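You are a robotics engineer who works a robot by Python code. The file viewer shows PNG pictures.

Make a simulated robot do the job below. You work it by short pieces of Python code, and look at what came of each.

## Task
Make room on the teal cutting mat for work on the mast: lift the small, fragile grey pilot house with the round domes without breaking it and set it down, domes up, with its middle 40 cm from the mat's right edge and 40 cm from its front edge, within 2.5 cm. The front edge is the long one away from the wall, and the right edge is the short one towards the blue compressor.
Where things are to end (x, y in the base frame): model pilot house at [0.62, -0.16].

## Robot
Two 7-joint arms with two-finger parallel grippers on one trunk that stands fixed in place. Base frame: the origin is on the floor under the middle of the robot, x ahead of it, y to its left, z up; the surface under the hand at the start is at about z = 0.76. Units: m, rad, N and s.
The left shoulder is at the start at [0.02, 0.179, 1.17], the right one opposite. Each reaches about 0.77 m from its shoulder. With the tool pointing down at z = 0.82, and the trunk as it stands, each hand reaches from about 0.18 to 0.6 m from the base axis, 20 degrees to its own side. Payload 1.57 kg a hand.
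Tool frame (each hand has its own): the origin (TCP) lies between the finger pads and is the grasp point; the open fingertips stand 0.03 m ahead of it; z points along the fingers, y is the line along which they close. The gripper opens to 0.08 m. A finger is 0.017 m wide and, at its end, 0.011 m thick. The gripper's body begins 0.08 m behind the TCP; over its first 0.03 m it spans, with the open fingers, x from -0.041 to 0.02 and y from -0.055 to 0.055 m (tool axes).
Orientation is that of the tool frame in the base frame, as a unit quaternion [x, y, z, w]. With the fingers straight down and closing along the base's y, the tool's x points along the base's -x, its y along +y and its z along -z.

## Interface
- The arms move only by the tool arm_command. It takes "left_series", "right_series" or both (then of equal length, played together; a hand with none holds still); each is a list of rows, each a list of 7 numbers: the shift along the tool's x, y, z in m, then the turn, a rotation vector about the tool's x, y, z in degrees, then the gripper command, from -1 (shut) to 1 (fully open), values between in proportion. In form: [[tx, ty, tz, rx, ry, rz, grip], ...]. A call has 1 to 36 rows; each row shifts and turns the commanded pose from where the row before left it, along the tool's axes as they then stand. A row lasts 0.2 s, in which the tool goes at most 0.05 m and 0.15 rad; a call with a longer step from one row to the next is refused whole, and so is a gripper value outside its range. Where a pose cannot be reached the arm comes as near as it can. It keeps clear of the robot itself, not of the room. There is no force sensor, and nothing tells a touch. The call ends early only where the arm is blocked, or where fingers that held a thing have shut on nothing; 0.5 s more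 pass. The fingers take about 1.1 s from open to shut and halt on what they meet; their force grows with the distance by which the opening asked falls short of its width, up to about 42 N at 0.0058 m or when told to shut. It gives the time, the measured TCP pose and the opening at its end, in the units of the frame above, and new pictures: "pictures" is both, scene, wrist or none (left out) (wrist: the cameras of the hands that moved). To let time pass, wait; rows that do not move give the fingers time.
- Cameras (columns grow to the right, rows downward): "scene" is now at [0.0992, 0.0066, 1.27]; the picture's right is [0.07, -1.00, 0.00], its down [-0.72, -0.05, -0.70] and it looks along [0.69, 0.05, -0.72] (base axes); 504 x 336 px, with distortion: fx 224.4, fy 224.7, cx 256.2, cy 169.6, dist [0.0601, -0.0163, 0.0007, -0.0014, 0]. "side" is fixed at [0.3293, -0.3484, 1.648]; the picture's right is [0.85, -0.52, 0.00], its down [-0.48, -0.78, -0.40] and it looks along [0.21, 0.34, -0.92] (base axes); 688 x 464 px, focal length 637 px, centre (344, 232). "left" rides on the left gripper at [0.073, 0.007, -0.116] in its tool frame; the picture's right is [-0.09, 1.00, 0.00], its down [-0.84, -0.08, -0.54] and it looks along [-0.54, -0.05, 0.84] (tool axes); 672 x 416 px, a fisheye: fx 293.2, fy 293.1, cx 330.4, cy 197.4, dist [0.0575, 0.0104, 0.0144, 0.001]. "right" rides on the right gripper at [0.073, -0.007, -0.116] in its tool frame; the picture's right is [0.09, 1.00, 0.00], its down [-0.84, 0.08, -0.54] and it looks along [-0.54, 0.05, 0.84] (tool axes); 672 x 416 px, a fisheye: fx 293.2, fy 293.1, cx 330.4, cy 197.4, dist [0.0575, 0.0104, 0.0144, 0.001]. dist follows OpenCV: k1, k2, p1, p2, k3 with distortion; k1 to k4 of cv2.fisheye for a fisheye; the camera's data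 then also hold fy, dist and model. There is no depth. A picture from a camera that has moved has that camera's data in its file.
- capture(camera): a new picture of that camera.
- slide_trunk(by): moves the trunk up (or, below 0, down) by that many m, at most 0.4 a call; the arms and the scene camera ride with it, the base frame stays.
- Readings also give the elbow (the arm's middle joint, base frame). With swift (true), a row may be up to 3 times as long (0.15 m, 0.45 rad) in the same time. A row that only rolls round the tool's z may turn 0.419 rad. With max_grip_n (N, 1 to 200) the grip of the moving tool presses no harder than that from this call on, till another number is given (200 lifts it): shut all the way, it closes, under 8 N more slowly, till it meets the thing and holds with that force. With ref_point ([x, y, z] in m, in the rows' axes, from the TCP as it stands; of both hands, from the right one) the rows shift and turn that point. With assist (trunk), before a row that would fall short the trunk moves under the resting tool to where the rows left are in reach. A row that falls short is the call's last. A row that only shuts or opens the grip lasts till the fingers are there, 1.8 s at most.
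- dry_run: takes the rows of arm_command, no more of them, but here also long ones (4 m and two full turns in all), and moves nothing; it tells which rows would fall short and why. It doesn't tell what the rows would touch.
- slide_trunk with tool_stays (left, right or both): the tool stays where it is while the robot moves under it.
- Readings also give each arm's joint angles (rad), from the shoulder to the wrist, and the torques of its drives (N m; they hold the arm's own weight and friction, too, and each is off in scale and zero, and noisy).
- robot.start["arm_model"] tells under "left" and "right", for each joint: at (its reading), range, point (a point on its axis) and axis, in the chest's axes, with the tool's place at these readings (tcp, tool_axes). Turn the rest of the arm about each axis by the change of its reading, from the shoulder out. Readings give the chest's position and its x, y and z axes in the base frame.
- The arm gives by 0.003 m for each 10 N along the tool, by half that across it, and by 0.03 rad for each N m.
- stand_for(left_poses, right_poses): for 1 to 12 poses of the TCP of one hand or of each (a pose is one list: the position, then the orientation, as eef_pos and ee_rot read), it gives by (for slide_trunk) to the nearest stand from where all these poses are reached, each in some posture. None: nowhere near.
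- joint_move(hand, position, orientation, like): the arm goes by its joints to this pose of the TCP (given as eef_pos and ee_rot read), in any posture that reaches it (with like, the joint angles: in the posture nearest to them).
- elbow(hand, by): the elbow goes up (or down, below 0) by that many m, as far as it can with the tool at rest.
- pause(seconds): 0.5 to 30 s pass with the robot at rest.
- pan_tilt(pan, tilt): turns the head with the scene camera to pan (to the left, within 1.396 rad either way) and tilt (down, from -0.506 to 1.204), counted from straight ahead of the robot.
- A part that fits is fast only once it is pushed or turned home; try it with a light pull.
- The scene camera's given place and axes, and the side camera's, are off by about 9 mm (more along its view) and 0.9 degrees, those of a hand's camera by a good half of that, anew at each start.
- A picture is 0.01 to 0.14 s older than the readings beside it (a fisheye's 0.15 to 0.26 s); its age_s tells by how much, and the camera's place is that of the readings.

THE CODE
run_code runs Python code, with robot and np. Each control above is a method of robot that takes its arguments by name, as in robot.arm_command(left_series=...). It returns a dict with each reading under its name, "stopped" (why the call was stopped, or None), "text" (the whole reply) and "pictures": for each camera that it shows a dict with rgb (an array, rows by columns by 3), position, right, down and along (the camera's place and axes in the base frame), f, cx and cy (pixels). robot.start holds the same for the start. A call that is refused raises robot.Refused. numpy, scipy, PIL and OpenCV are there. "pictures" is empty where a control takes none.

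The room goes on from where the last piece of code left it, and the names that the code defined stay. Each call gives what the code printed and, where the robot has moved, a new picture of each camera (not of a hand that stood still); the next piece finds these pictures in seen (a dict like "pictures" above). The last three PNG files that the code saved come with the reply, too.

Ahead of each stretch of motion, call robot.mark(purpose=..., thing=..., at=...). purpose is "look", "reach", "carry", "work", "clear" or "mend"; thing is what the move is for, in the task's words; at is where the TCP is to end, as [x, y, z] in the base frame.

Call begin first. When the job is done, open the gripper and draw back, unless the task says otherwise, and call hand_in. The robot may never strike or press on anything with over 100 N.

Request:
begin()

```text
The code runs in /workdir/runs/start0.
clock: 0.0
left_eef_pos: [0.4624, 0.0322, 1.0525]
left_ee_rot: [0.0, 1.0, 0.0, 0.0]
left_gripper_width: 0.0801
left_joint angles: [1.464, 0.248, -1.063, 1.34, 1.342, -2.011, 1.016]
left_joint torques: [12.23, 0.06, 5.22, 0.19, -0.1, -0.17, -0.02]
left_elbow: [0.3085, 0.2284, 1.1552]
right_eef_pos: [0.4551, -0.3161, 1.0601]
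right_ee_rot: [0.0, 1.0, 0.001, -0.001]
right_gripper_width: 0.0802
right_joint angles: [1.45, 0.899, -1.014, 1.382, -1.744, 2.007, -2.717]
right_joint torques: [12.27, 1.36, 5.39, 0.8, 0.05, 0.04, -0.09]
right_elbow: [0.2208, -0.3905, 1.1593]
trunk travel left (down, up): [-0.224, 0.346]
chest position: [0.0008, 0.0002, 1.17]
chest axes: [[1.0, 0.0, 0.0], [0.0, 1.0, 0.0], [0.0, 0.0, 1.0]]
head pan, tilt: [0.073, 0.803]
at 0 s; pictures: scene, right, left, side
```

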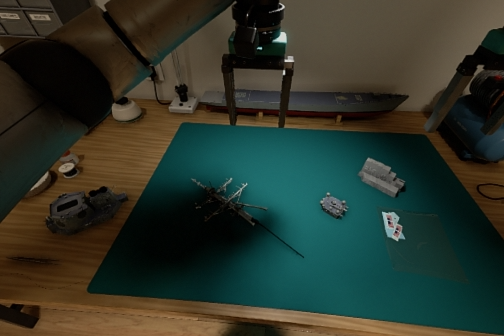

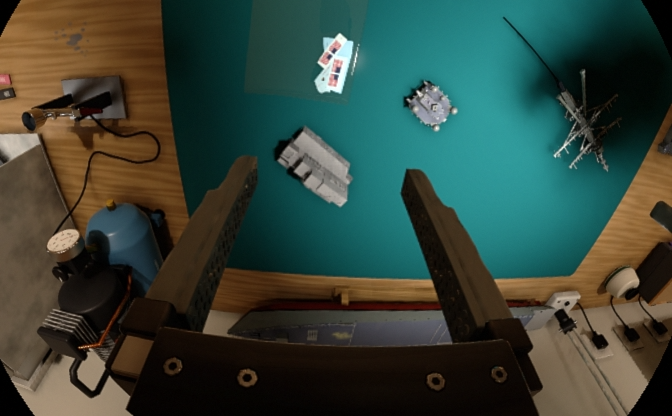

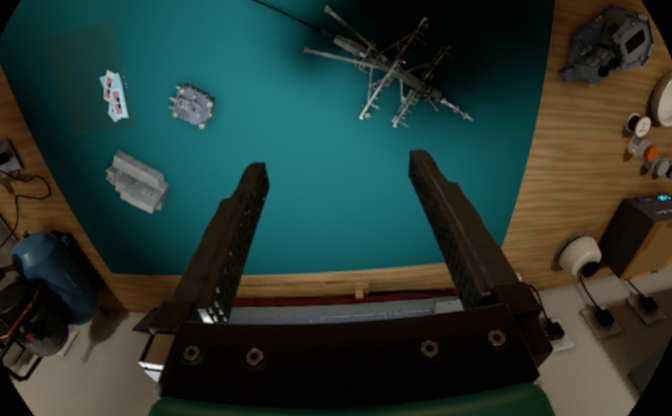

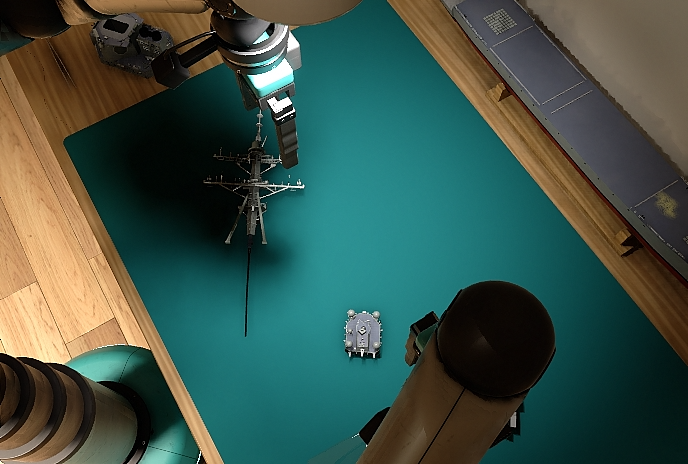

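```python
from PIL import Image
import cv2
S=robot.start
print(S.keys())
P=S['pictures']
for k,v in P.items():
    print(k,{a:(b if a!='rgb' else b.shape) for a,b in v.items()})
def crop(p,box,name,s=6):
    im=Image.fromarray(p['rgb']).crop(box)
    im=im.resize((im.width*s,im.height*s),Image.LANCZOS); im.save(name)
crop(P['side'],(323,295,403,375),'a.png',11)
crop(P['right'],(390,65,470,145),'b.png',11)
crop(P['scene'],(304,175,364,235),'c.png',14)
print(S['arm_model'])
```

```text
dict_keys(['stopped', 'text', 'clock', 'left_eef_pos', 'left_ee_rot', 'left_gripper_width', 'left_joint angles', 'left_joint torques', 'left_elbow', 'right_eef_pos', 'right_ee_rot', 'right_gripper_width', 'right_joint angles', 'right_joint torques', 'right_elbow', 'trunk travel left (down, up)', 'chest position', 'chest axes', 'head pan, tilt', 'pictures', 'arm_model'])
scene {'position': array([0.0992, 0.0066, 1.27  ]), 'right': array([ 0.0739, -0.9973,  0.    ]), 'down': array([-0.7169, -0.0531, -0.6951]), 'along': array([ 0.6932,  0.0514, -0.7189]), 'f': 224.4, 'cx': 256.2, 'cy': 169.6, 'fy': 224.7, 'dist': array([ 0.0601, -0.0163,  0.0007, -0.0014,  0.    ]), 'model': 'radial', 'age_s': 0.091, 'rgb': (336, 504, 3)}
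right {'position': array([ 0.3823, -0.323 ,  1.1774]), 'right': array([-9.230e-02,  9.958e-01, -2.000e-04]), 'down': array([0.8367, 0.0777, 0.5421]), 'along': array([ 0.5398,  0.0498, -0.8404]), 'f': 293.2, 'cx': 330.4, 'cy': 197.4, 'fy': 293.1, 'dist': array([0.0575, 0.0104, 0.0144, 0.001 ]), 'model': 'fisheye', 'age_s': 0.229, 'rgb': (416, 672, 3)}
left {'position': array([0.3884, 0.0393, 1.1692]), 'right': array([ 9.040e-02,  9.959e-01, -1.000e-04]), 'down': array([ 0.8368, -0.0758,  0.5422]), 'along': array([ 0.54  , -0.049 , -0.8402]), 'f': 293.2, 'cx': 330.4, 'cy': 197.4, 'fy': 293.1, 'dist': array([0.0575, 0.0104, 0.0144, 0.001 ]), 'model': 'fisheye', 'age_s': 0.225, 'rgb': (416, 672, 3)}
side {'position': array([ 0.3293, -0.3484,  1.648 ]), 'right': array([ 0.8548, -0.519 ,  0.    ]), 'down': array([-0.4766, -0.7849, -0.3959]), 'along': array([ 0.2055,  0.3384, -0.9183]), 'f': 637.4, 'cx': 344.0, 'cy': 232.0, 'age_s': 0.114, 'rgb': (464, 688, 3)}
{'left': {'at': [1.46363, 0.24731, -1.06256, 1.34059, 1.34129, -2.0101, 1.01491], 'range': [[-1.15192, 2.96706], [-0.40143, 2.56563], [-2.56563, 2.56563], [0.03491, 2.51327], [-2.86234, 2.86234], [-2.00713, 2.00713], [-3.00197, 3.00197]], 'point': [[0.02, 0.1132, 0.0], [0.02, 0.1792, 0.0], [0.1042, 0.2006, -0.0091], [0.3082, 0.2265, -0.0171], [0.3742, 0.1726, 0.0136], [0.4615, 0.0321, 0.0913], [0.4614, 0.0321, 0.0363]], 'axis': [[0.0, -1.0, 0.0], [0.1069, 0.0, 0.9943], [-0.964, -0.2448, 0.1036], [0.0251, -0.4718, -0.8813], [-0.4776, 0.7688, -0.4252], [-0.8495, -0.5276, 0.0002], [0.0002, 0.0, 1.0]], 'slides': [False, False, False, False, False, False, False], 'tcp': [0.4614, 0.0321, -0.1187], 'tool_axes': [[-1.0, 0.0001, 0.0002], [0.0001, 1.0, 0.0], [-0.0002, 0.0, -1.0]]}, 'right': {'at': [1.45002, 0.89954, -1.01491, 1.38282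, -1.74428, 2.00661, -2.71783], 'range': [[-1.15192, 2.96706], [-0.40143, 2.56563], [-2.56563, 2.56563], [0.03491, 2.51327], [-2.86234, 2.86234], [-2.00713, 2.00713], [-3.00197, 3.00197]], 'point': [[0.02, -0.1132, 0.0], [0.02, -0.1792, 0.0], [0.0739, -0.2476, -0.0065], [0.2203, -0.3923, -0.0092], [0.3047, -0.3848, 0.0226], [0.4558, -0.3167, 0.0998], [0.4558, -0.3167, 0.0448]], 'axis': [[0.0, -1.0, 0.0], [-0.1204, 0.0, -0.9927], [0.6175, -0.783, -0.0749], [-0.308, -0.3283, 0.893], [0.8264, 0.3727, 0.422], [-0.4111, 0.9116, 0.0001], [-0.0002, 0.0, -1.0]], 'slides': [False, False, False, False, False, False, False], 'tcp': [0.4558, -0.3167, -0.1102], 'tool_axes': [[-1.0, 0.0001, 0.0002], [0.0001, 1.0, 0.0], [-0.0002, 0.0, -1.0]]}}
at 0 s; pictures: a.png, b.png, c.png
```

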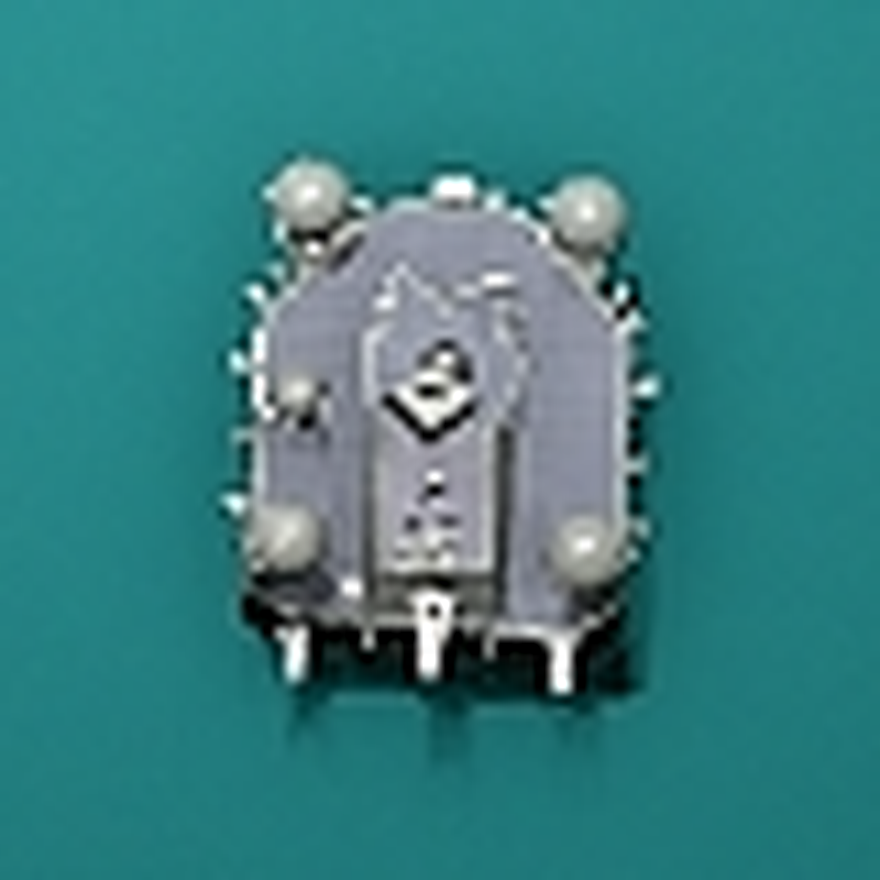

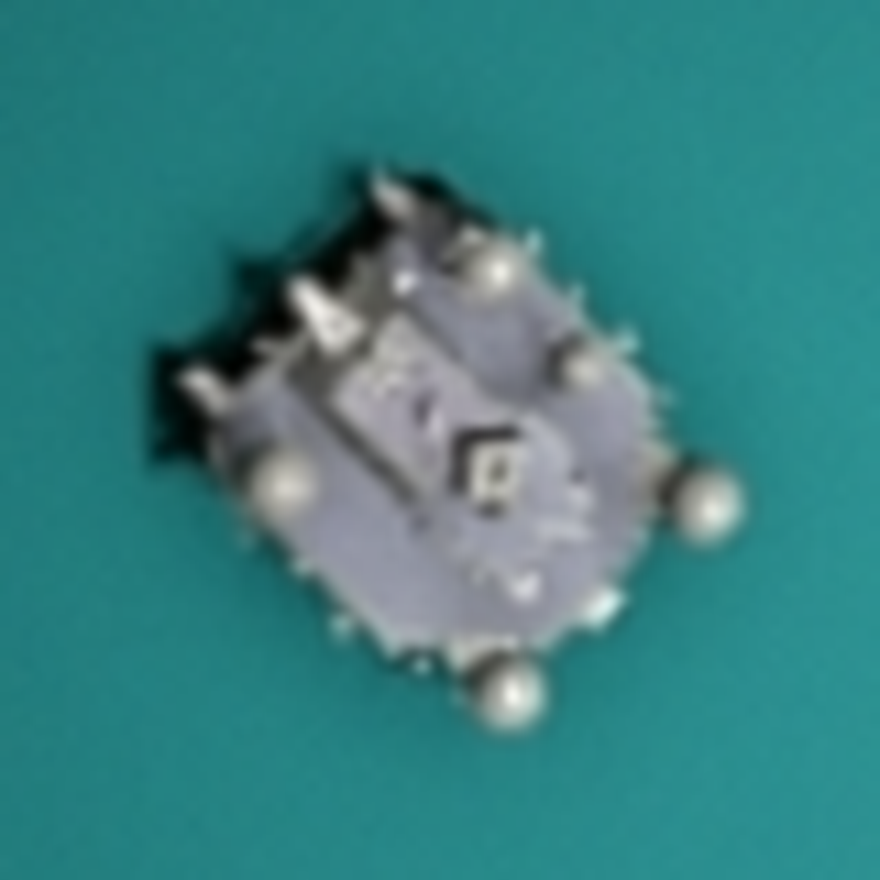

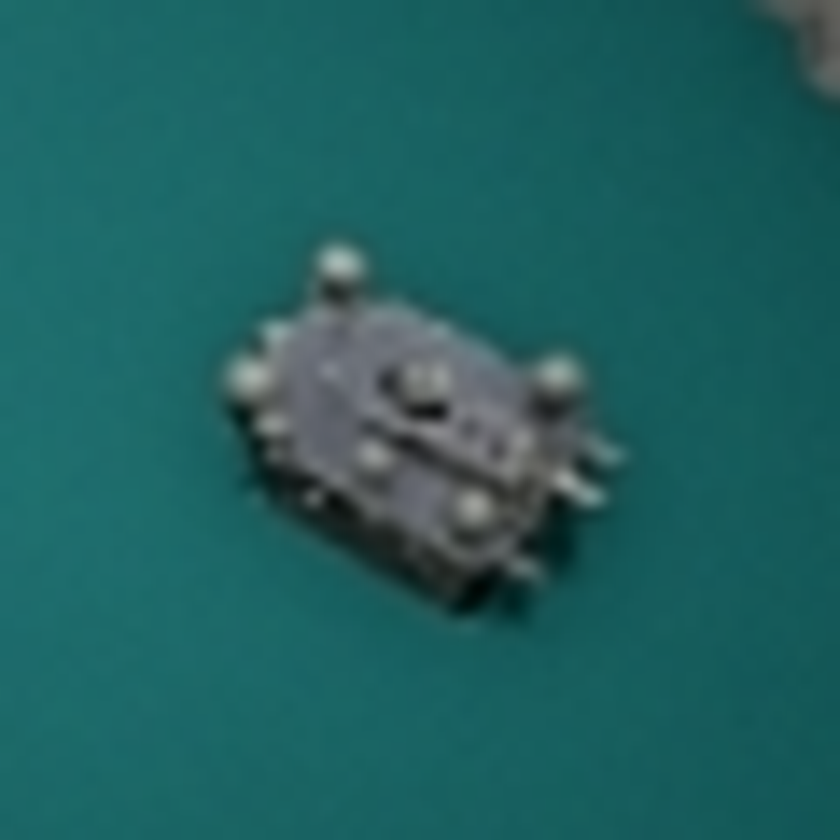

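```python
def ray(p,u,v):
    K=np.array([[p['f'],0,p['cx']],[0,p.get('fy',p['f']),p['cy']],[0,0,1.]])
    pt=np.array([[[u,v]]],float)
    m=p.get('model')
    if m=='fisheye': n=cv2.fisheye.undistortPoints(pt,K,np.array(p['dist'],float))[0,0]
    elif m=='radial': n=cv2.undistortPoints(pt,K,np.array(p['dist'],float))[0,0]
    else: n=np.array([(u-p['cx'])/p['f'],(v-p['cy'])/p['f']])
    d=n[0]*np.array(p['right'])+n[1]*np.array(p['down'])+np.array(p['along'])
    return np.array(p['position']),d/np.linalg.norm(d)
def onz(p,u,v,z):
    o,d=ray(p,u,v); return o+d*(z-o[2])/d[2]
def proj(p,X):
    X=np.atleast_2d(X)-p['position']
    c=np.stack([X@p['right'],X@p['down'],X@p['along']],1)
    K=np.array([[p['f'],0,p['cx']],[0,p.get('fy',p['f']),p['cy']],[0,0,1.]])
    m=p.get('model')
    if m=='fisheye': return cv2.fisheye.projectPoints(c[None],np.zeros(3),np.zeros(3),K,np.array(p['dist'],float))[0][0]
    return cv2.projectPoints(c,np.zeros(3),np.zeros(3),K,np.array(p.get('dist',np.zeros(5)),float))[0][:,0]
def tri(rs):
    A=np.zeros((3,3));b=np.zeros(3)
    for o,d in rs:
        M=np.eye(3)-np.outer(d,d);A+=M;b+=M@o
    X=np.linalg.solve(A,b)
    return X,[np.round(np.linalg.norm(np.cross(X-o,d)),4) for o,d in rs]
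np.set_printoptions(precision=4,suppress=True)
crop(P['left'],(155,70,230,145),'a.png',12)
def cp(box,s,x,y): return (box[0]+x/s-.5,box[1]+y/s-.5)
sd=[cp((323,295),11,*a) for a in [(311,196),(586,211),(284,540),(585,548)]]
rt=[cp((390,65),11,*a) for a in [(707,505),(508,692),(495,272),(283,485)]]
sc=[cp((304,175),14,*a) for a in [(250,378),(340,265),(474,508),(558,378)]]
for a,b,c in zip(sd,rt,sc):
    print(tri([ray(P['side'],*a),ray(P['right'],*b),ray(P['scene'],*c)]), onz(P['side'],*a,.79),onz(P['right'],*b,.79),onz(P['scene'],*c,.79))
for n,pts in dict(scene=[(181,123),(424,134),(86,292),(500,325),(503,240)],side=[(63,139),(215,460),(688,365),(390,0)],right=[(574,276),(225,267),(185,220),(162,10)],left=[(111,273),(0,65),(553,10),(510,240)]).items():
    for q in pts: print(n,q,onz(P[n],*q,.762))
crop(P['scene'],(0,0,504,336),'b.png',3)
crop(P['right'],(0,0,672,416),'c.png',2)
```

```text
(array([ 0.4688, -0.1387,  0.7813]), [np.float64(0.0012), np.float64(0.0036), np.float64(0.0025)]) [ 0.4662 -0.141   0.79  ] [ 0.4702 -0.1408  0.79  ] [ 0.4596 -0.1369  0.79  ]
(array([ 0.4978, -0.1594,  0.7814]), [np.float64(0.0014), np.float64(0.0037), np.float64(0.0028)]) [ 0.4949 -0.1607  0.79  ] [ 0.499  -0.1616  0.79  ] [ 0.4877 -0.1574  0.79  ]
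(array([ 0.4429, -0.175 ,  0.7814]), [np.float64(0.0014), np.float64(0.0041), np.float64(0.0028)]) [ 0.4404 -0.1768  0.79  ] [ 0.4453 -0.1763  0.79  ] [ 0.434  -0.1729  0.79  ]
(array([ 0.4745, -0.1961,  0.7807]), [np.float64(0.0014), np.float64(0.0039), np.float64(0.0032)]) [ 0.4717 -0.197   0.79  ] [ 0.4761 -0.1977  0.79  ] [ 0.4641 -0.1934  0.79  ]
scene (181, 123) [0.8189 0.3534 0.762 ]
scene (424, 134) [ 0.8123 -0.5484  0.762 ]
scene (86, 292) [0.2233 0.3584 0.762 ]
scene (500, 325) [ 0.2284 -0.4325  0.762 ]
scene (503, 240) [ 0.4045 -0.5497  0.762 ]
side (63, 139) [0.2245 0.3535 0.762 ]
side (215, 460) [ 0.214  -0.2124  0.762 ]
side (688, 365) [ 0.8315 -0.4418  0.762 ]
side (390, 0) [0.8336 0.3229 0.762 ]
right (574, 276) [0.8403 0.3814 0.762 ]
right (225, 267) [ 0.8446 -0.5046  0.762 ]
right (185, 220) [ 0.7261 -0.5707  0.762 ]
right (162, 10) [ 0.3623 -0.5598  0.762 ]
left (111, 273) [ 0.8239 -0.5485  0.762 ]
left (0, 65) [ 0.3142 -0.5505  0.762 ]
left (553, 10) [0.3604 0.3622 0.762 ]
left (510, 240) [0.7884 0.3766 0.762 ]
at 0 s; pictures: a.png, b.png, c.png
```

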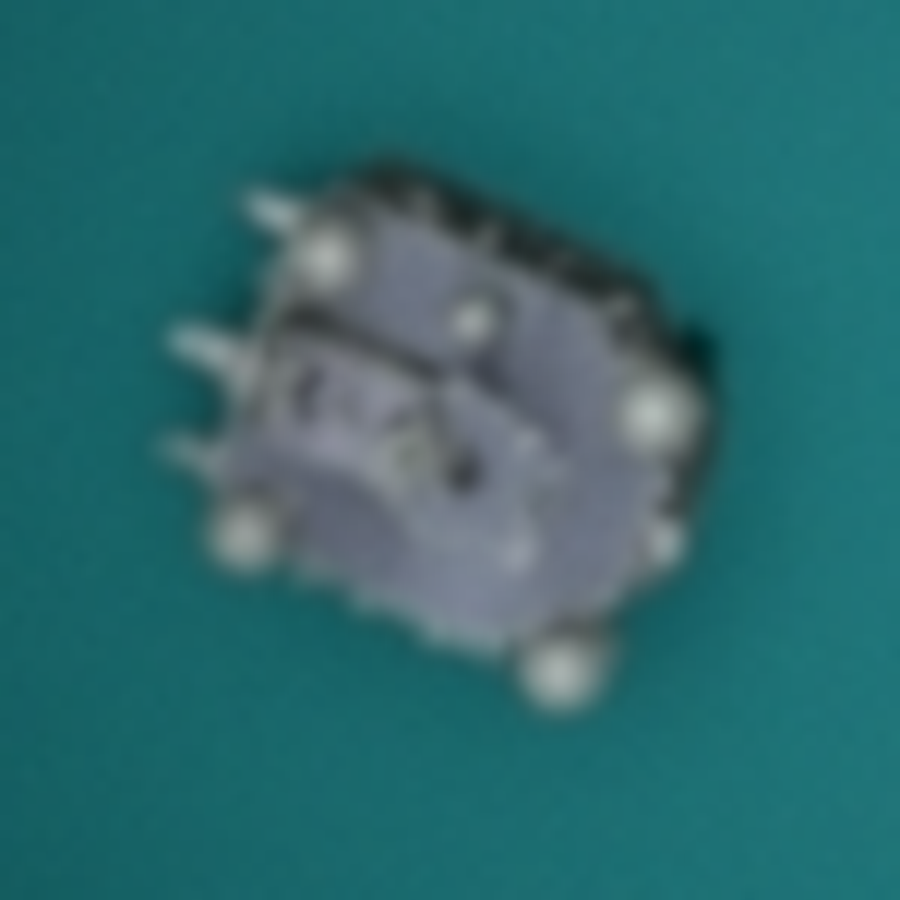

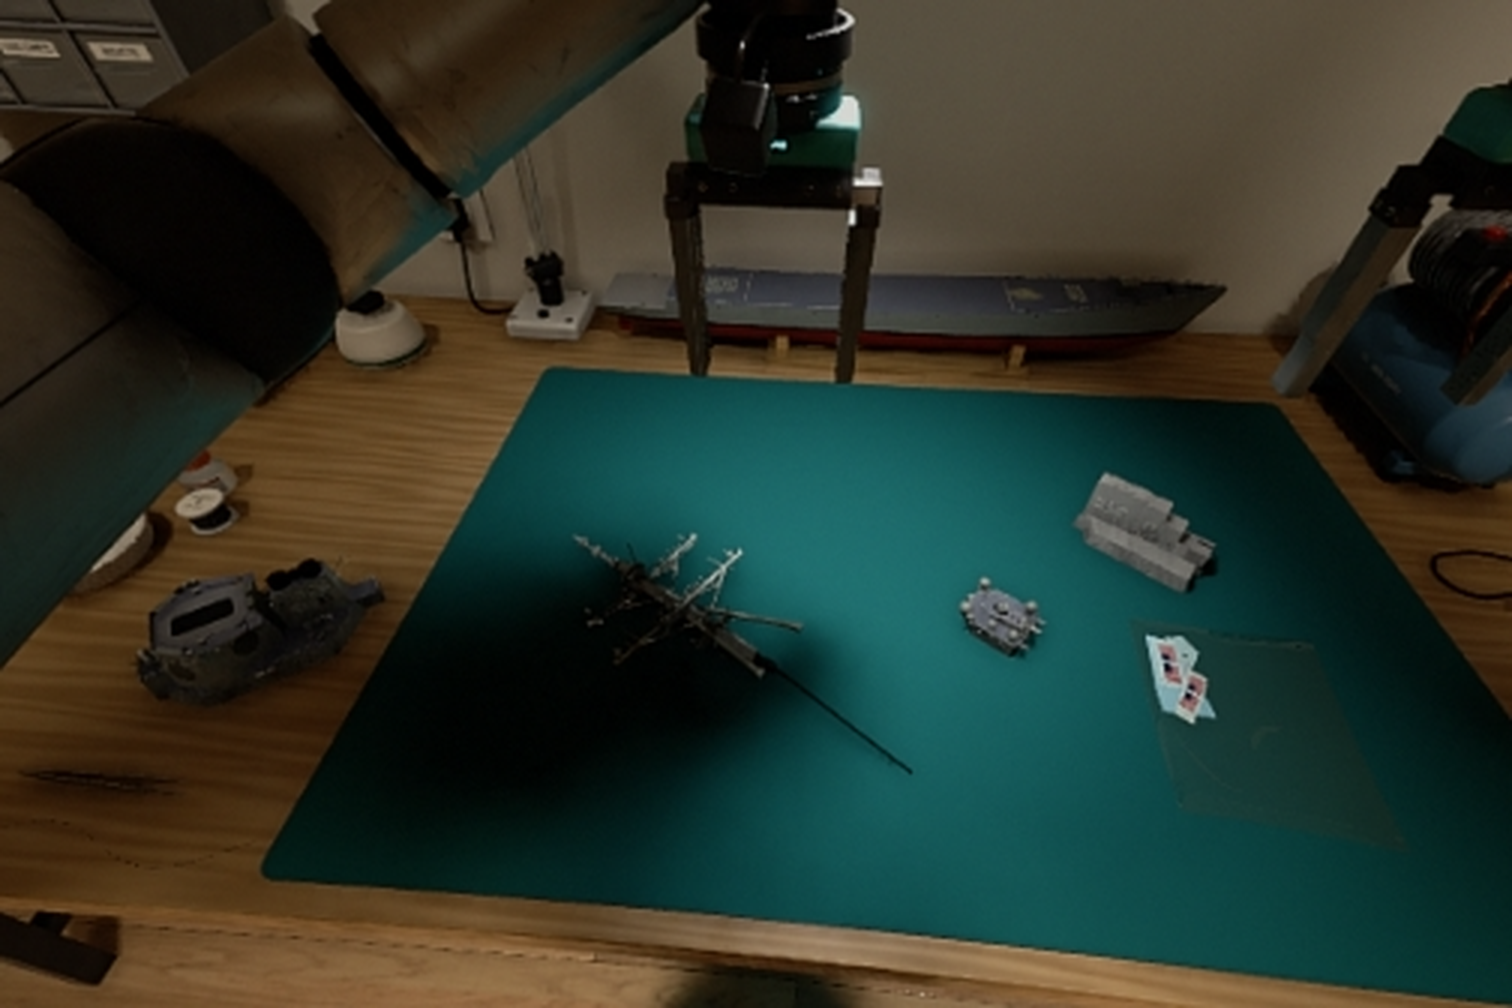

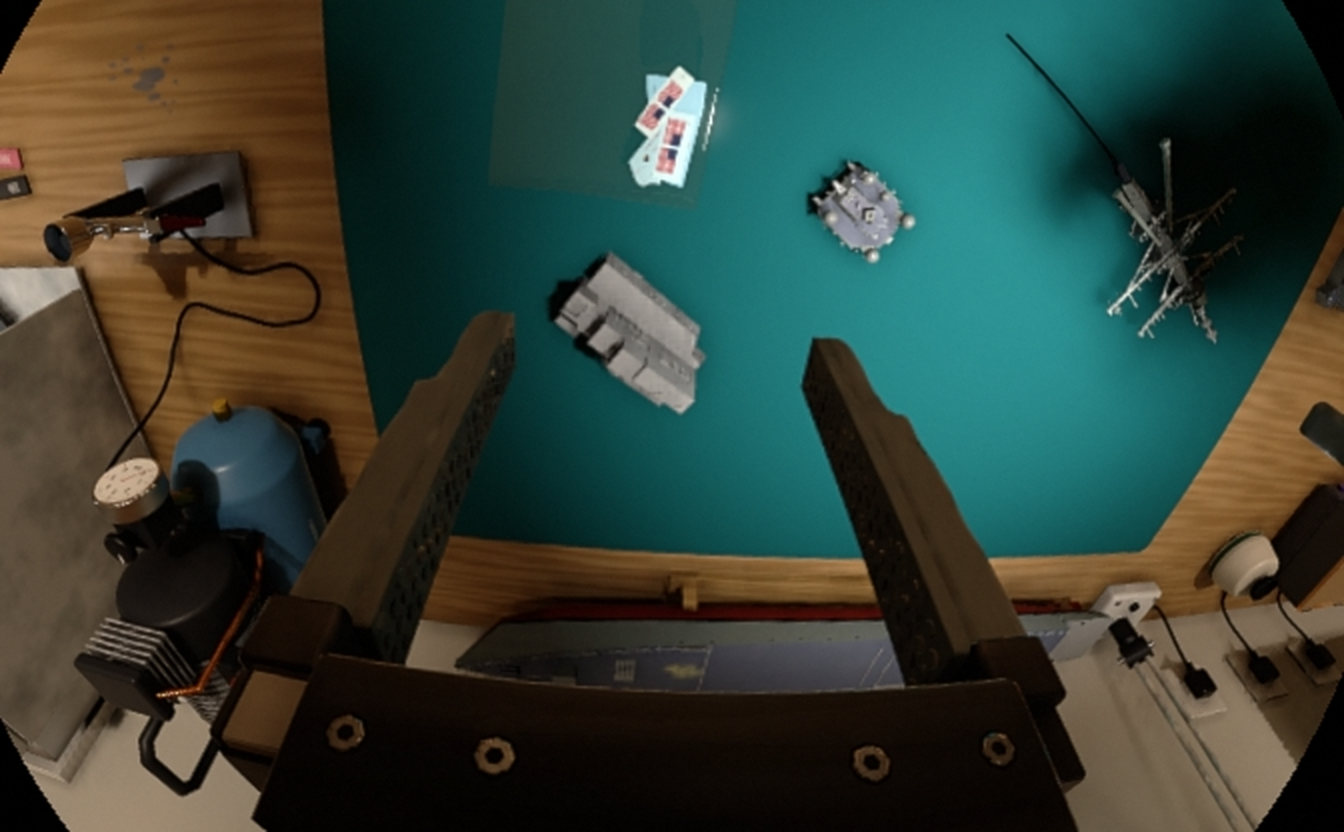

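```python
from scipy.spatial.transform import Rotation as R
lf=[cp((155,70),12,*a) for a in [(657,415),(561,671),(324,259),(243,537)]]
for a,b,c,d in zip(sd,rt,sc,lf):
    print(tri([ray(P['side'],*a),ray(P['right'],*b),ray(P['scene'],*c),ray(P['left'],*d)]), tri([ray(P['right'],*b),ray(P['left'],*d)]))
R0=R.from_quat([0,1,0,0])
def ori(yaw): return R.from_euler('z',yaw,degrees=True)*R0
for yaw in (55,-125):
    q=list(ori(yaw).as_quat())
    for poses in ([[.472,-.169,.795]+q,[.472,-.169,.9]+q],[[.472,-.169,.795]+q,[.472,-.169,.9]+q,[.62,-.16,.795]+q,[.62,-.16,.88]+q]):
        print(yaw,robot.stand_for(right_poses=poses)['text'])
crop(P['left'],(0,0,336,300),'a.png',4)
crop(P['right'],(250,0,530,230),'b.png',5)
crop(P['scene'],(280,140,504,300),'c.png',6)
```

```text
(array([ 0.4689, -0.1384,  0.7806]), [np.float64(0.0012), np.float64(0.0037), np.float64(0.0024), np.float64(0.0007)]) (array([ 0.4701, -0.1372,  0.7821]), [np.float64(0.0018), np.float64(0.0018)])
(array([ 0.4979, -0.1591,  0.7807]), [np.float64(0.0013), np.float64(0.0038), np.float64(0.0028), np.float64(0.0006)]) (array([ 0.4994, -0.1583,  0.7817]), [np.float64(0.002), np.float64(0.002)])
(array([ 0.443 , -0.1749,  0.781 ]), [np.float64(0.0014), np.float64(0.0041), np.float64(0.0028), np.float64(0.0003)]) (array([ 0.4445, -0.1737,  0.783 ]), [np.float64(0.0019), np.float64(0.0019)])
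(array([ 0.4744, -0.196 ,  0.7806]), [np.float64(0.0013), np.float64(0.004), np.float64(0.0031), np.float64(0.0002)]) (array([ 0.4759, -0.1953,  0.7823]), [np.float64(0.002), np.float64(0.002)])
55 by: -0.1
55 by: None
-125 by: -0.1
-125 by: None
at 0 s; pictures: scene, side, a.png, b.png, c.png
```

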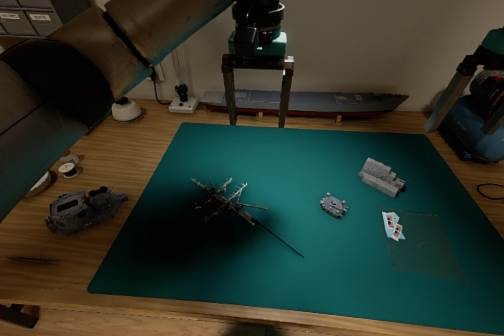

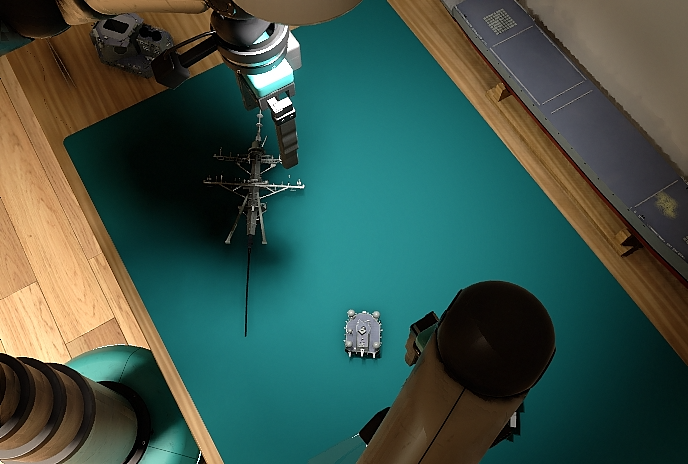

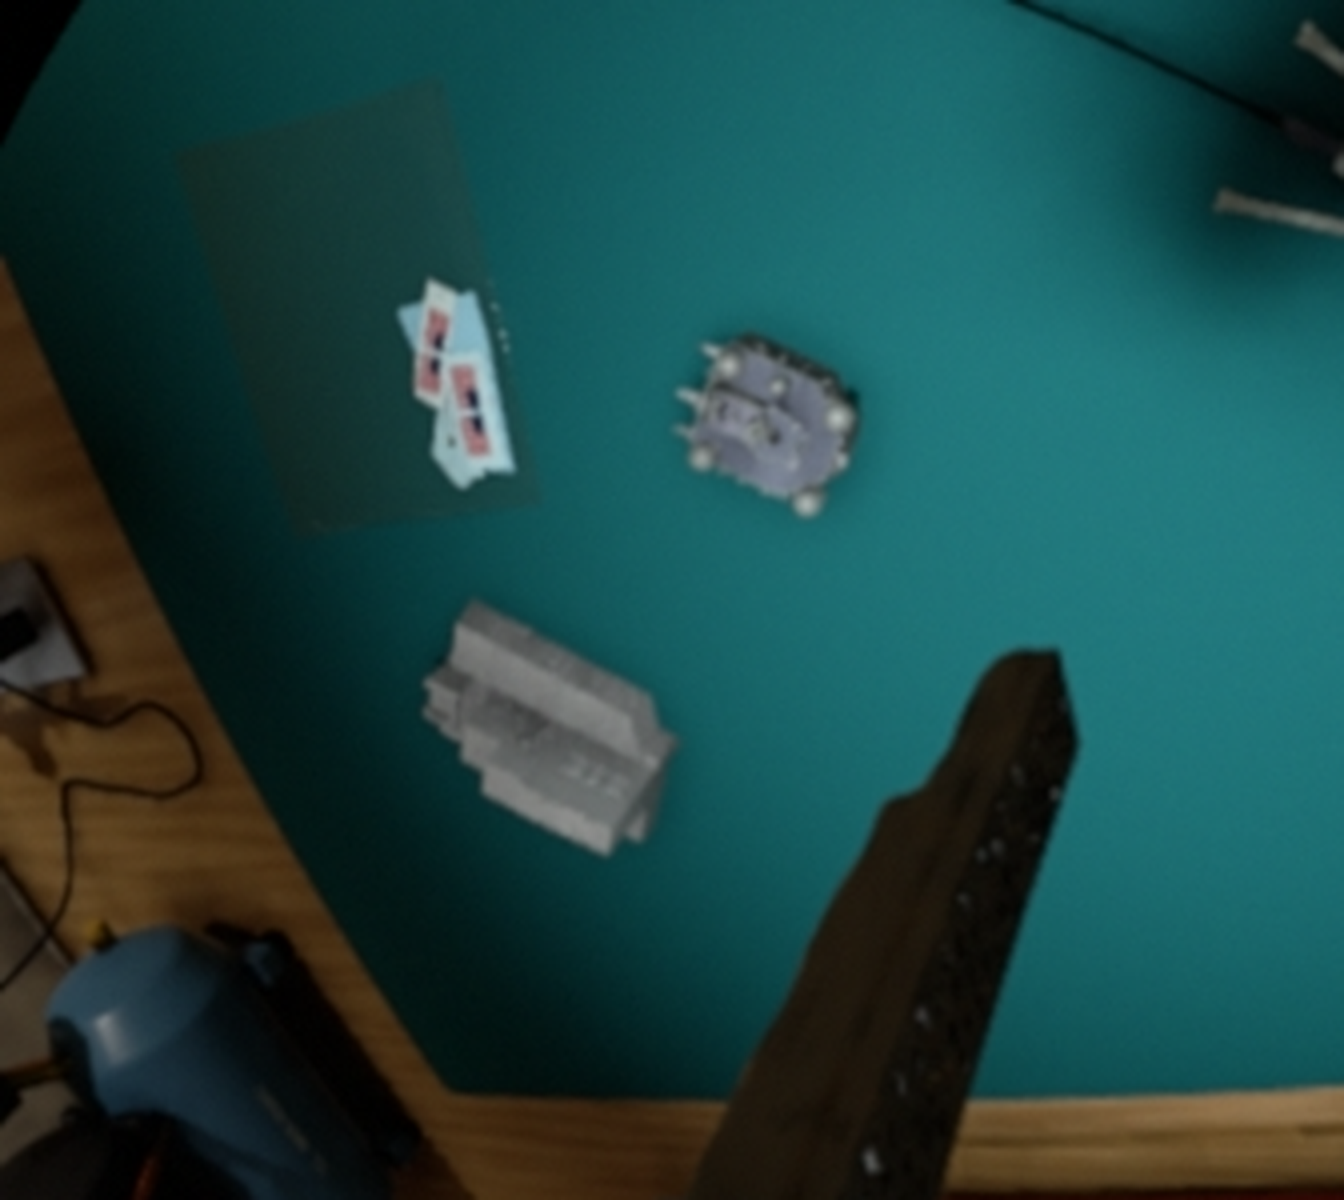

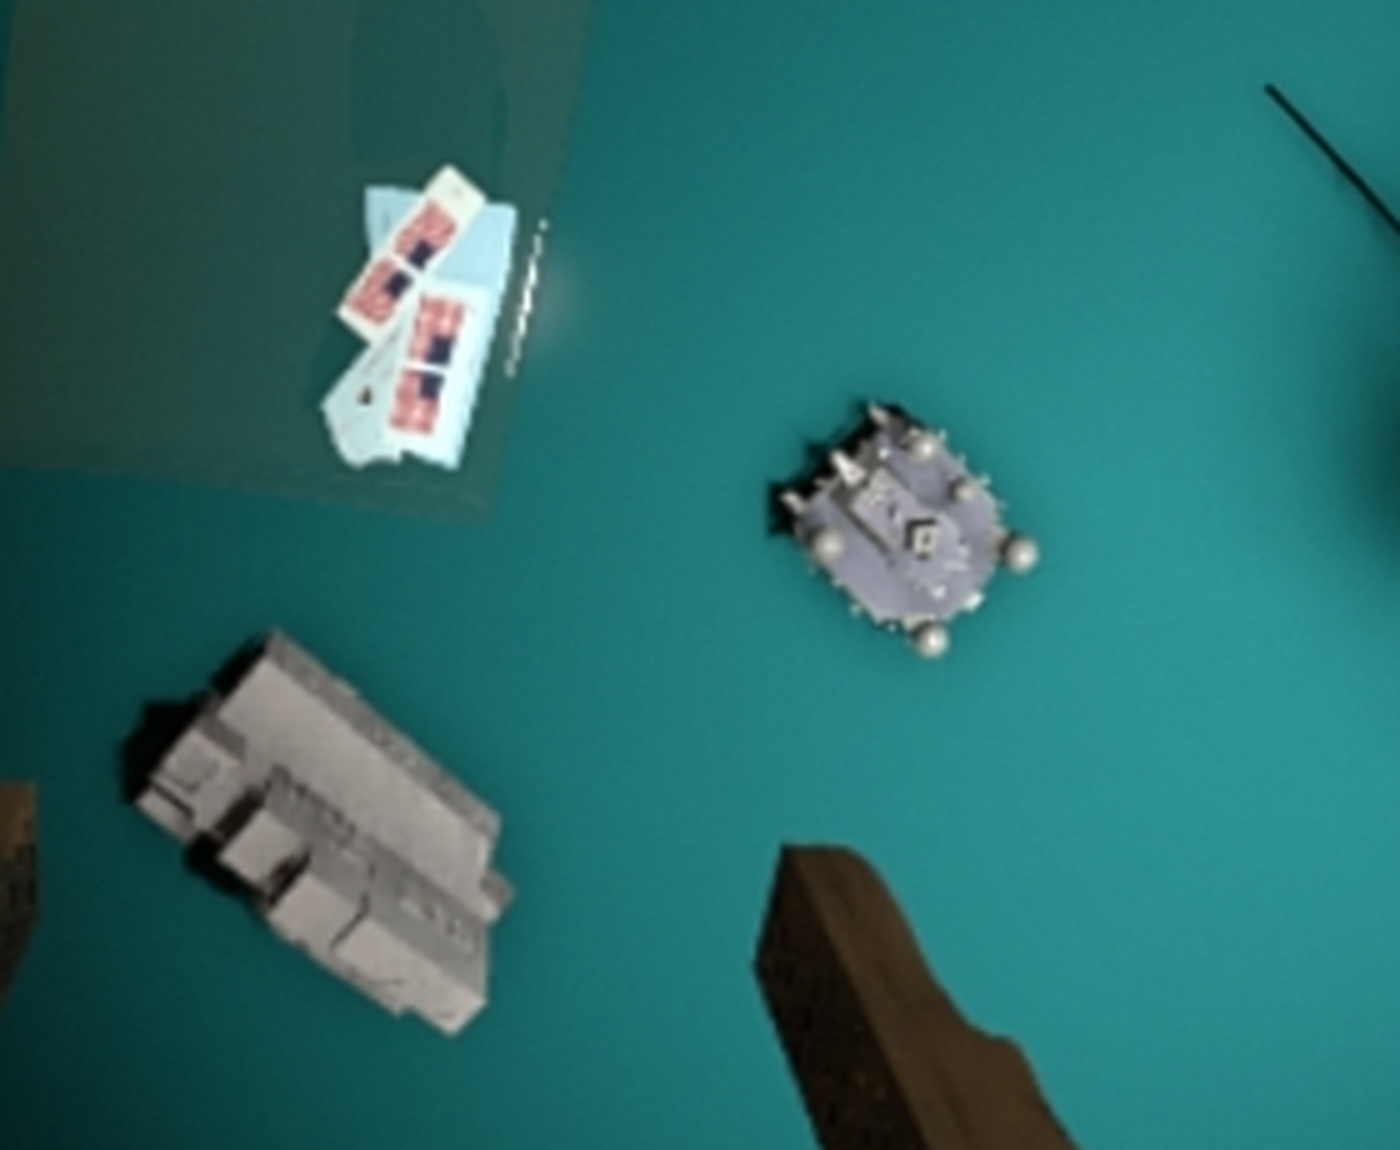

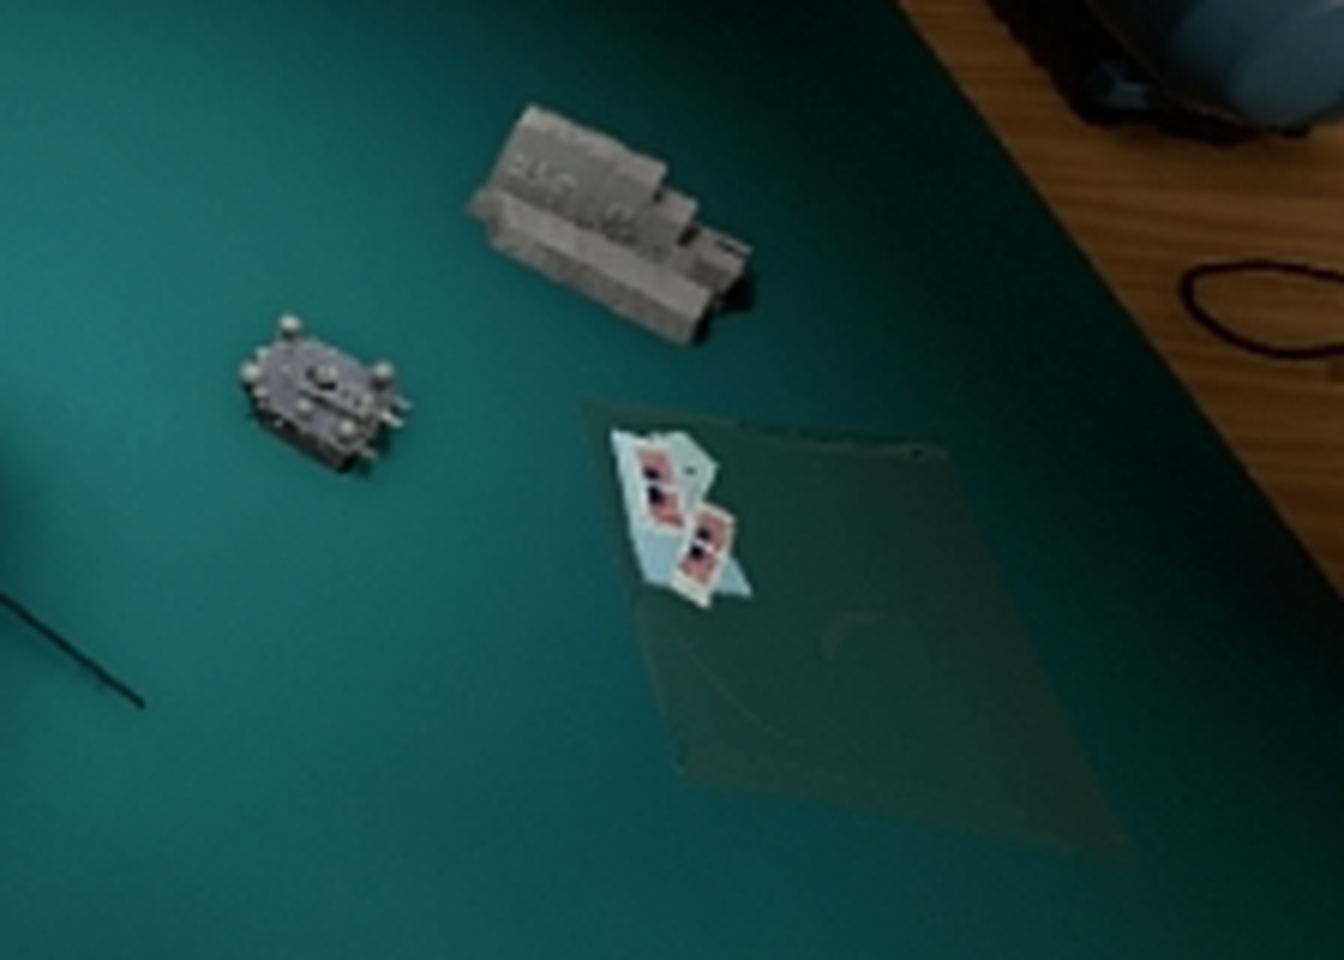

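```python
def ori(yaw,tilt): return R.from_euler('z',yaw,degrees=True)*R.from_euler('y',-tilt,degrees=True)*R0
print(ori(55,20).as_matrix())
for tilt in (15,20,25,30):
  for y2 in (55,30,10):
    o1,o2=ori(55,tilt),ori(y2,tilt)
    a=np.array([.472,-.169,.768])-o1.apply([0,0,.026]); b=np.array([.62,-.16,.768])-o2.apply([0,0,.026])
    up=np.array([0,0,.06])
    poses=[list(a)+list(o1.as_quat()),list(a+up)+list(o1.as_quat()),list(b)+list(o2.as_quat()),list(b+up)+list(o2.as_quat())]
    print(tilt,y2,robot.stand_for(right_poses=[[float(x) for x in p] for p in poses])['text'])
dl=[cp((0,0),4,*a) for a in [(515,470),(431,279),(398,309),(473,400),(477,420),(438,341),(434,363),(451,441)]]
dr=[cp((250,0),5,*a) for a in [(457,468),(448,165),(365,187),(440,349),(432,386),(421,254),(396,286),(365,396)]]
ds=[cp((280,140),6,*a) for a in [(611,430),(706,607),(751,595),(655,497),(648,477),(697,553),(704,533),(691,470)]]
for a,b,c in zip(dl,dr,ds):
    print(tri([ray(P['left'],*a),ray(P['right'],*b),ray(P['scene'],*c)])[0],tri([ray(P['left'],*a),ray(P['right'],*b)]))
```

```text
[[-0.539  -0.8192  0.1962]
 [-0.7698  0.5736  0.2802]
 [-0.342   0.     -0.9397]]
15 55 by: None
15 30 by: None
15 10 by: None
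20 55 by: None
20 30 by: None
20 10 by: -0.1
25 55 by: None
25 30 by: -0.1
25 10 by: -0.1
30 55 by: None
30 30 by: -0.1
30 10 by: -0.1
[ 0.4707 -0.3011  0.7539] (array([ 0.4714, -0.2995,  0.7566]), [np.float64(0.0029), np.float64(0.0029)])
[ 0.387  -0.3119  0.7536] (array([ 0.3878, -0.3106,  0.7552]), [np.float64(0.0022), np.float64(0.0022)])
[ 0.3948 -0.3334  0.7523] (array([ 0.3955, -0.3323,  0.7547]), [np.float64(0.0025), np.float64(0.0025)])
[ 0.4377 -0.3093  0.7538] (array([ 0.4385, -0.3078,  0.7571]), [np.float64(0.0021), np.float64(0.0021)])
[ 0.4472 -0.3102  0.7542] (array([ 0.4479, -0.3089,  0.7577]), [np.float64(0.0033), np.float64(0.0033)])
[ 0.4114 -0.317   0.7543] (array([ 0.4123, -0.3155,  0.757 ]), [np.float64(0.0025), np.float64(0.0025)])
[ 0.4203 -0.3227  0.7547] (array([ 0.421 , -0.3215,  0.7568]), [np.float64(0.0032), np.float64(0.0032)])
[ 0.4526 -0.329   0.7533] (array([ 0.4533, -0.3274,  0.756 ]), [np.float64(0.0028), np.float64(0.0028)])
at 0 s; pictures: scene, side
```

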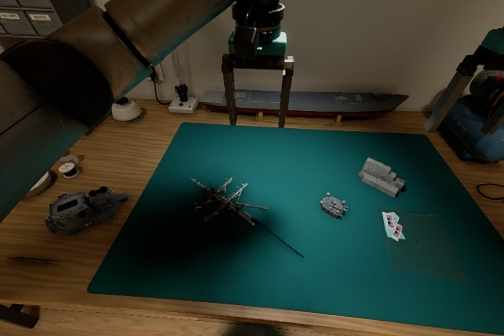

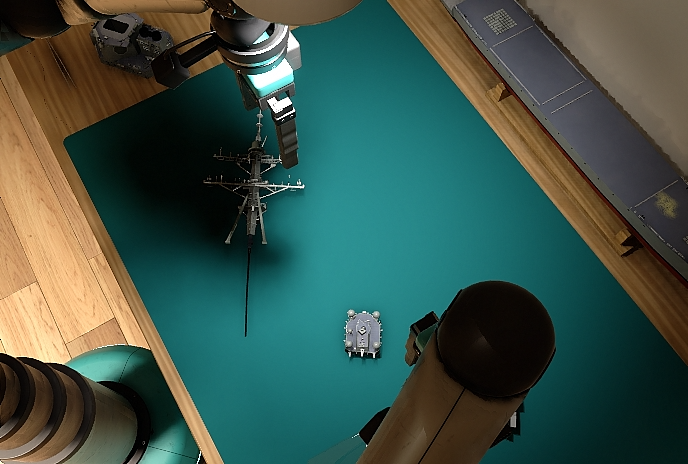

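```python
from scipy.spatial.transform import Slerp
def pose(r): return np.array(r['right_eef_pos']),R.from_quat(r['right_ee_rot'])
def rows_from(p0,o0,seq,g):
    rows=[]
    for p,o in seq:
        rows.append([float(x) for x in list(o0.inv().apply(p-p0))+list((o0.inv()*o).as_rotvec(degrees=True))+[g]])
        p0,o0=p,o
    return rows
def line(p0,o0,p1,o1,n,ease=True):
    sl=Slerp([0,1],R.concatenate([o0,o1]))
    t=np.arange(1,n+1)/n
    if ease: t=np.clip(3*t**2-2*t**3,0,1)
    return [(p0+(p1-p0)*s,sl(s)) for s in t]
og=ori(55,25); op=ori(29,25)
G=np.array([.472,-.168,.767])-og.apply([0,0,.026])
PRE=G-og.apply([0,0,.07])
T=np.array([.62,-.16,.767])-op.apply([0,0,.026])
robot.mark(purpose='reach',thing='model pilot house',at=[float(x) for x in PRE])
r=robot.slide_trunk(by=-0.1); print(r['text'])
p0,o0=pose(r)
up=np.array([0,0,.05])
seq=line(p0,o0,PRE,og,12)+line(PRE,og,G,og,3)+line(G,og,G+up,og,2)+line(G+up,og,T+up,op,8)+line(T+up,op,T,op,3)
print(robot.dry_run(right_series=rows_from(p0,o0,seq,1))['text'])
print(G,PRE,T)
```

```text
clock: 1.8
left_eef_pos: [0.4614, 0.0309, 0.952]
left_ee_rot: [0.0, 1.0, 0.0, 0.0]
left_gripper_width: 0.0801
left_joint angles: [1.461, 0.248, -1.063, 1.342, 1.339, -2.009, 1.016]
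left_joint torques: [12.48, 0.7, 4.14, 0.54, -0.17, -0.08, 0.06]
left_elbow: [0.309, 0.2274, 1.0558]
right_eef_pos: [0.4577, -0.316, 0.9612]
right_ee_rot: [0.0, 1.0, 0.001, -0.001]
right_gripper_width: 0.0802
right_joint angles: [1.443, 0.899, -1.009, 1.386, -1.747, 2.007, -2.717]
right_joint torques: [11.79, 2.04, 5.5, 1.01, 0.01, -0.07, -0.03]
right_elbow: [0.2207, -0.3908, 1.0638]
trunk travel left (down, up): [-0.124, 0.446]
chest position: [0.0003, 0.0002, 1.0726]
chest axes: [[1.0, 0.0, 0.0], [0.0, 1.0, 0.0], [0.0, 0.0, 1.0]]
head pan, tilt: [0.073, 0.803]
right hand would fall short: row 7, 8, 9, 10, 11 (row 7: joint 7 at its end (1 is at the shoulder); short by 0.013 m and 0.087 rad; another posture of the arm reaches the last pose; with assist the robot looks for a place from which the rows are in reach)
[ 0.4657 -0.177   0.7906] [ 0.4487 -0.2012  0.854 ] [ 0.6104 -0.1653  0.7906]
at 2 s; pictures: scene, right, left, side
```

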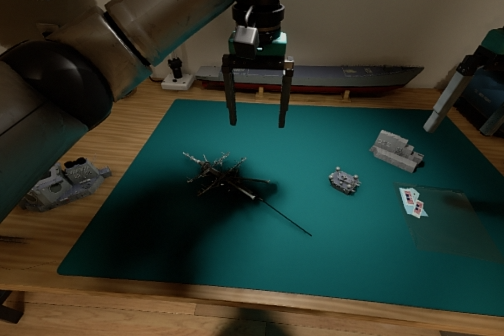

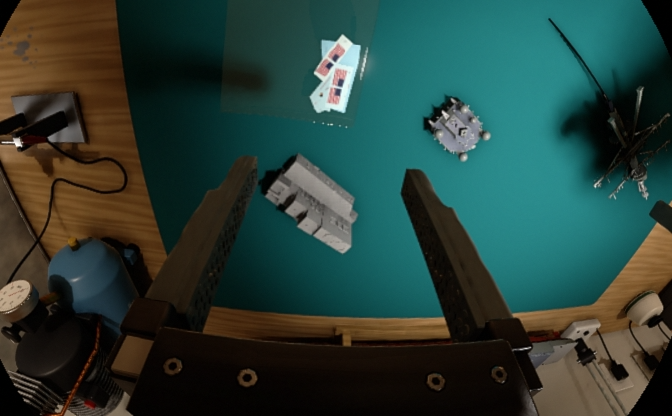

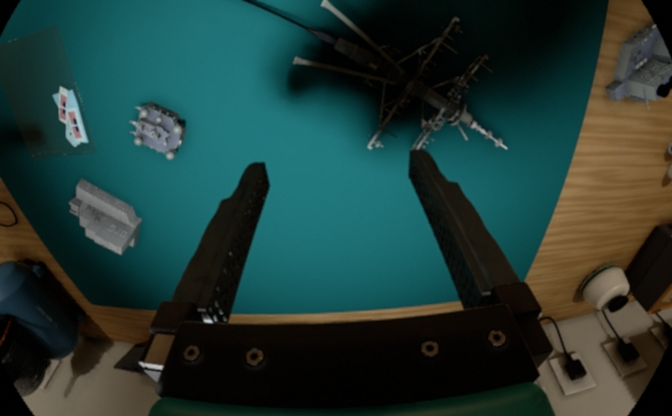

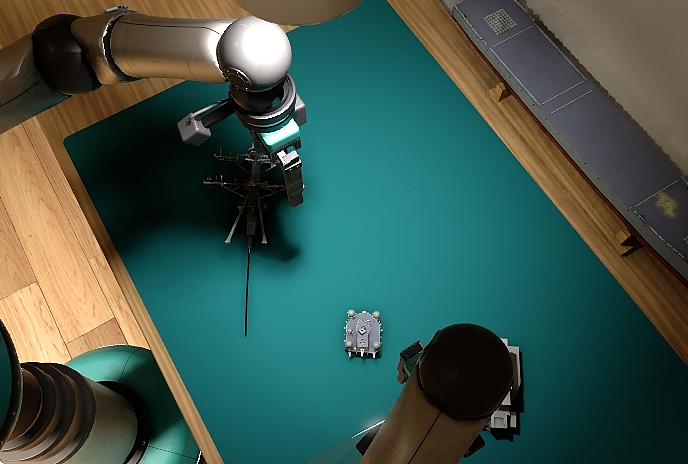

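```python
P1=dict(seen)
FL=R.from_euler('z',180,degrees=True)
def line(p0,o0,p1,o1,n,k=2):
    sl=Slerp([0,1],R.concatenate([o0,o1]))
    i=np.arange(n); v=np.minimum(1,np.minimum(i+1,n-i)/(k+1)); t=np.clip(np.cumsum(v)/v.sum(),0,1)
    return [(p0+(p1-p0)*s,sl(s)) for s in t]
for tilt,y2 in((25,29),(22,15),(20,10)):
    og=ori(55,tilt)*FL; op=ori(y2,tilt)*FL
    G=np.array([.472,-.168,.765])-og.apply([0,0,.026])
    PRE=G-og.apply([0,0,.07])
    T=np.array([.62,-.16,.765])-op.apply([0,0,.026])
    seq=line(p0,o0,PRE,og,18)+line(PRE,og,G,og,3)+line(G,og,G+up,og,2)+line(G+up,og,T+up,op,8)+line(T+up,op,T,op,3)
    print(tilt,y2,robot.dry_run(right_series=rows_from(p0,o0,seq,1))['text'])
crop(P1['left'],(120,90,200,170),'a.png',11)
crop(P1['right'],(417,88,497,168),'b.png',11)
crop(P1['scene'],(315,150,375,210),'c.png',14)
```

```text
25 29 every row is in reach
22 15 every row is in reach
20 10 every row is in reach
at 2 s; pictures: scene, side, a.png, b.png, c.png
```

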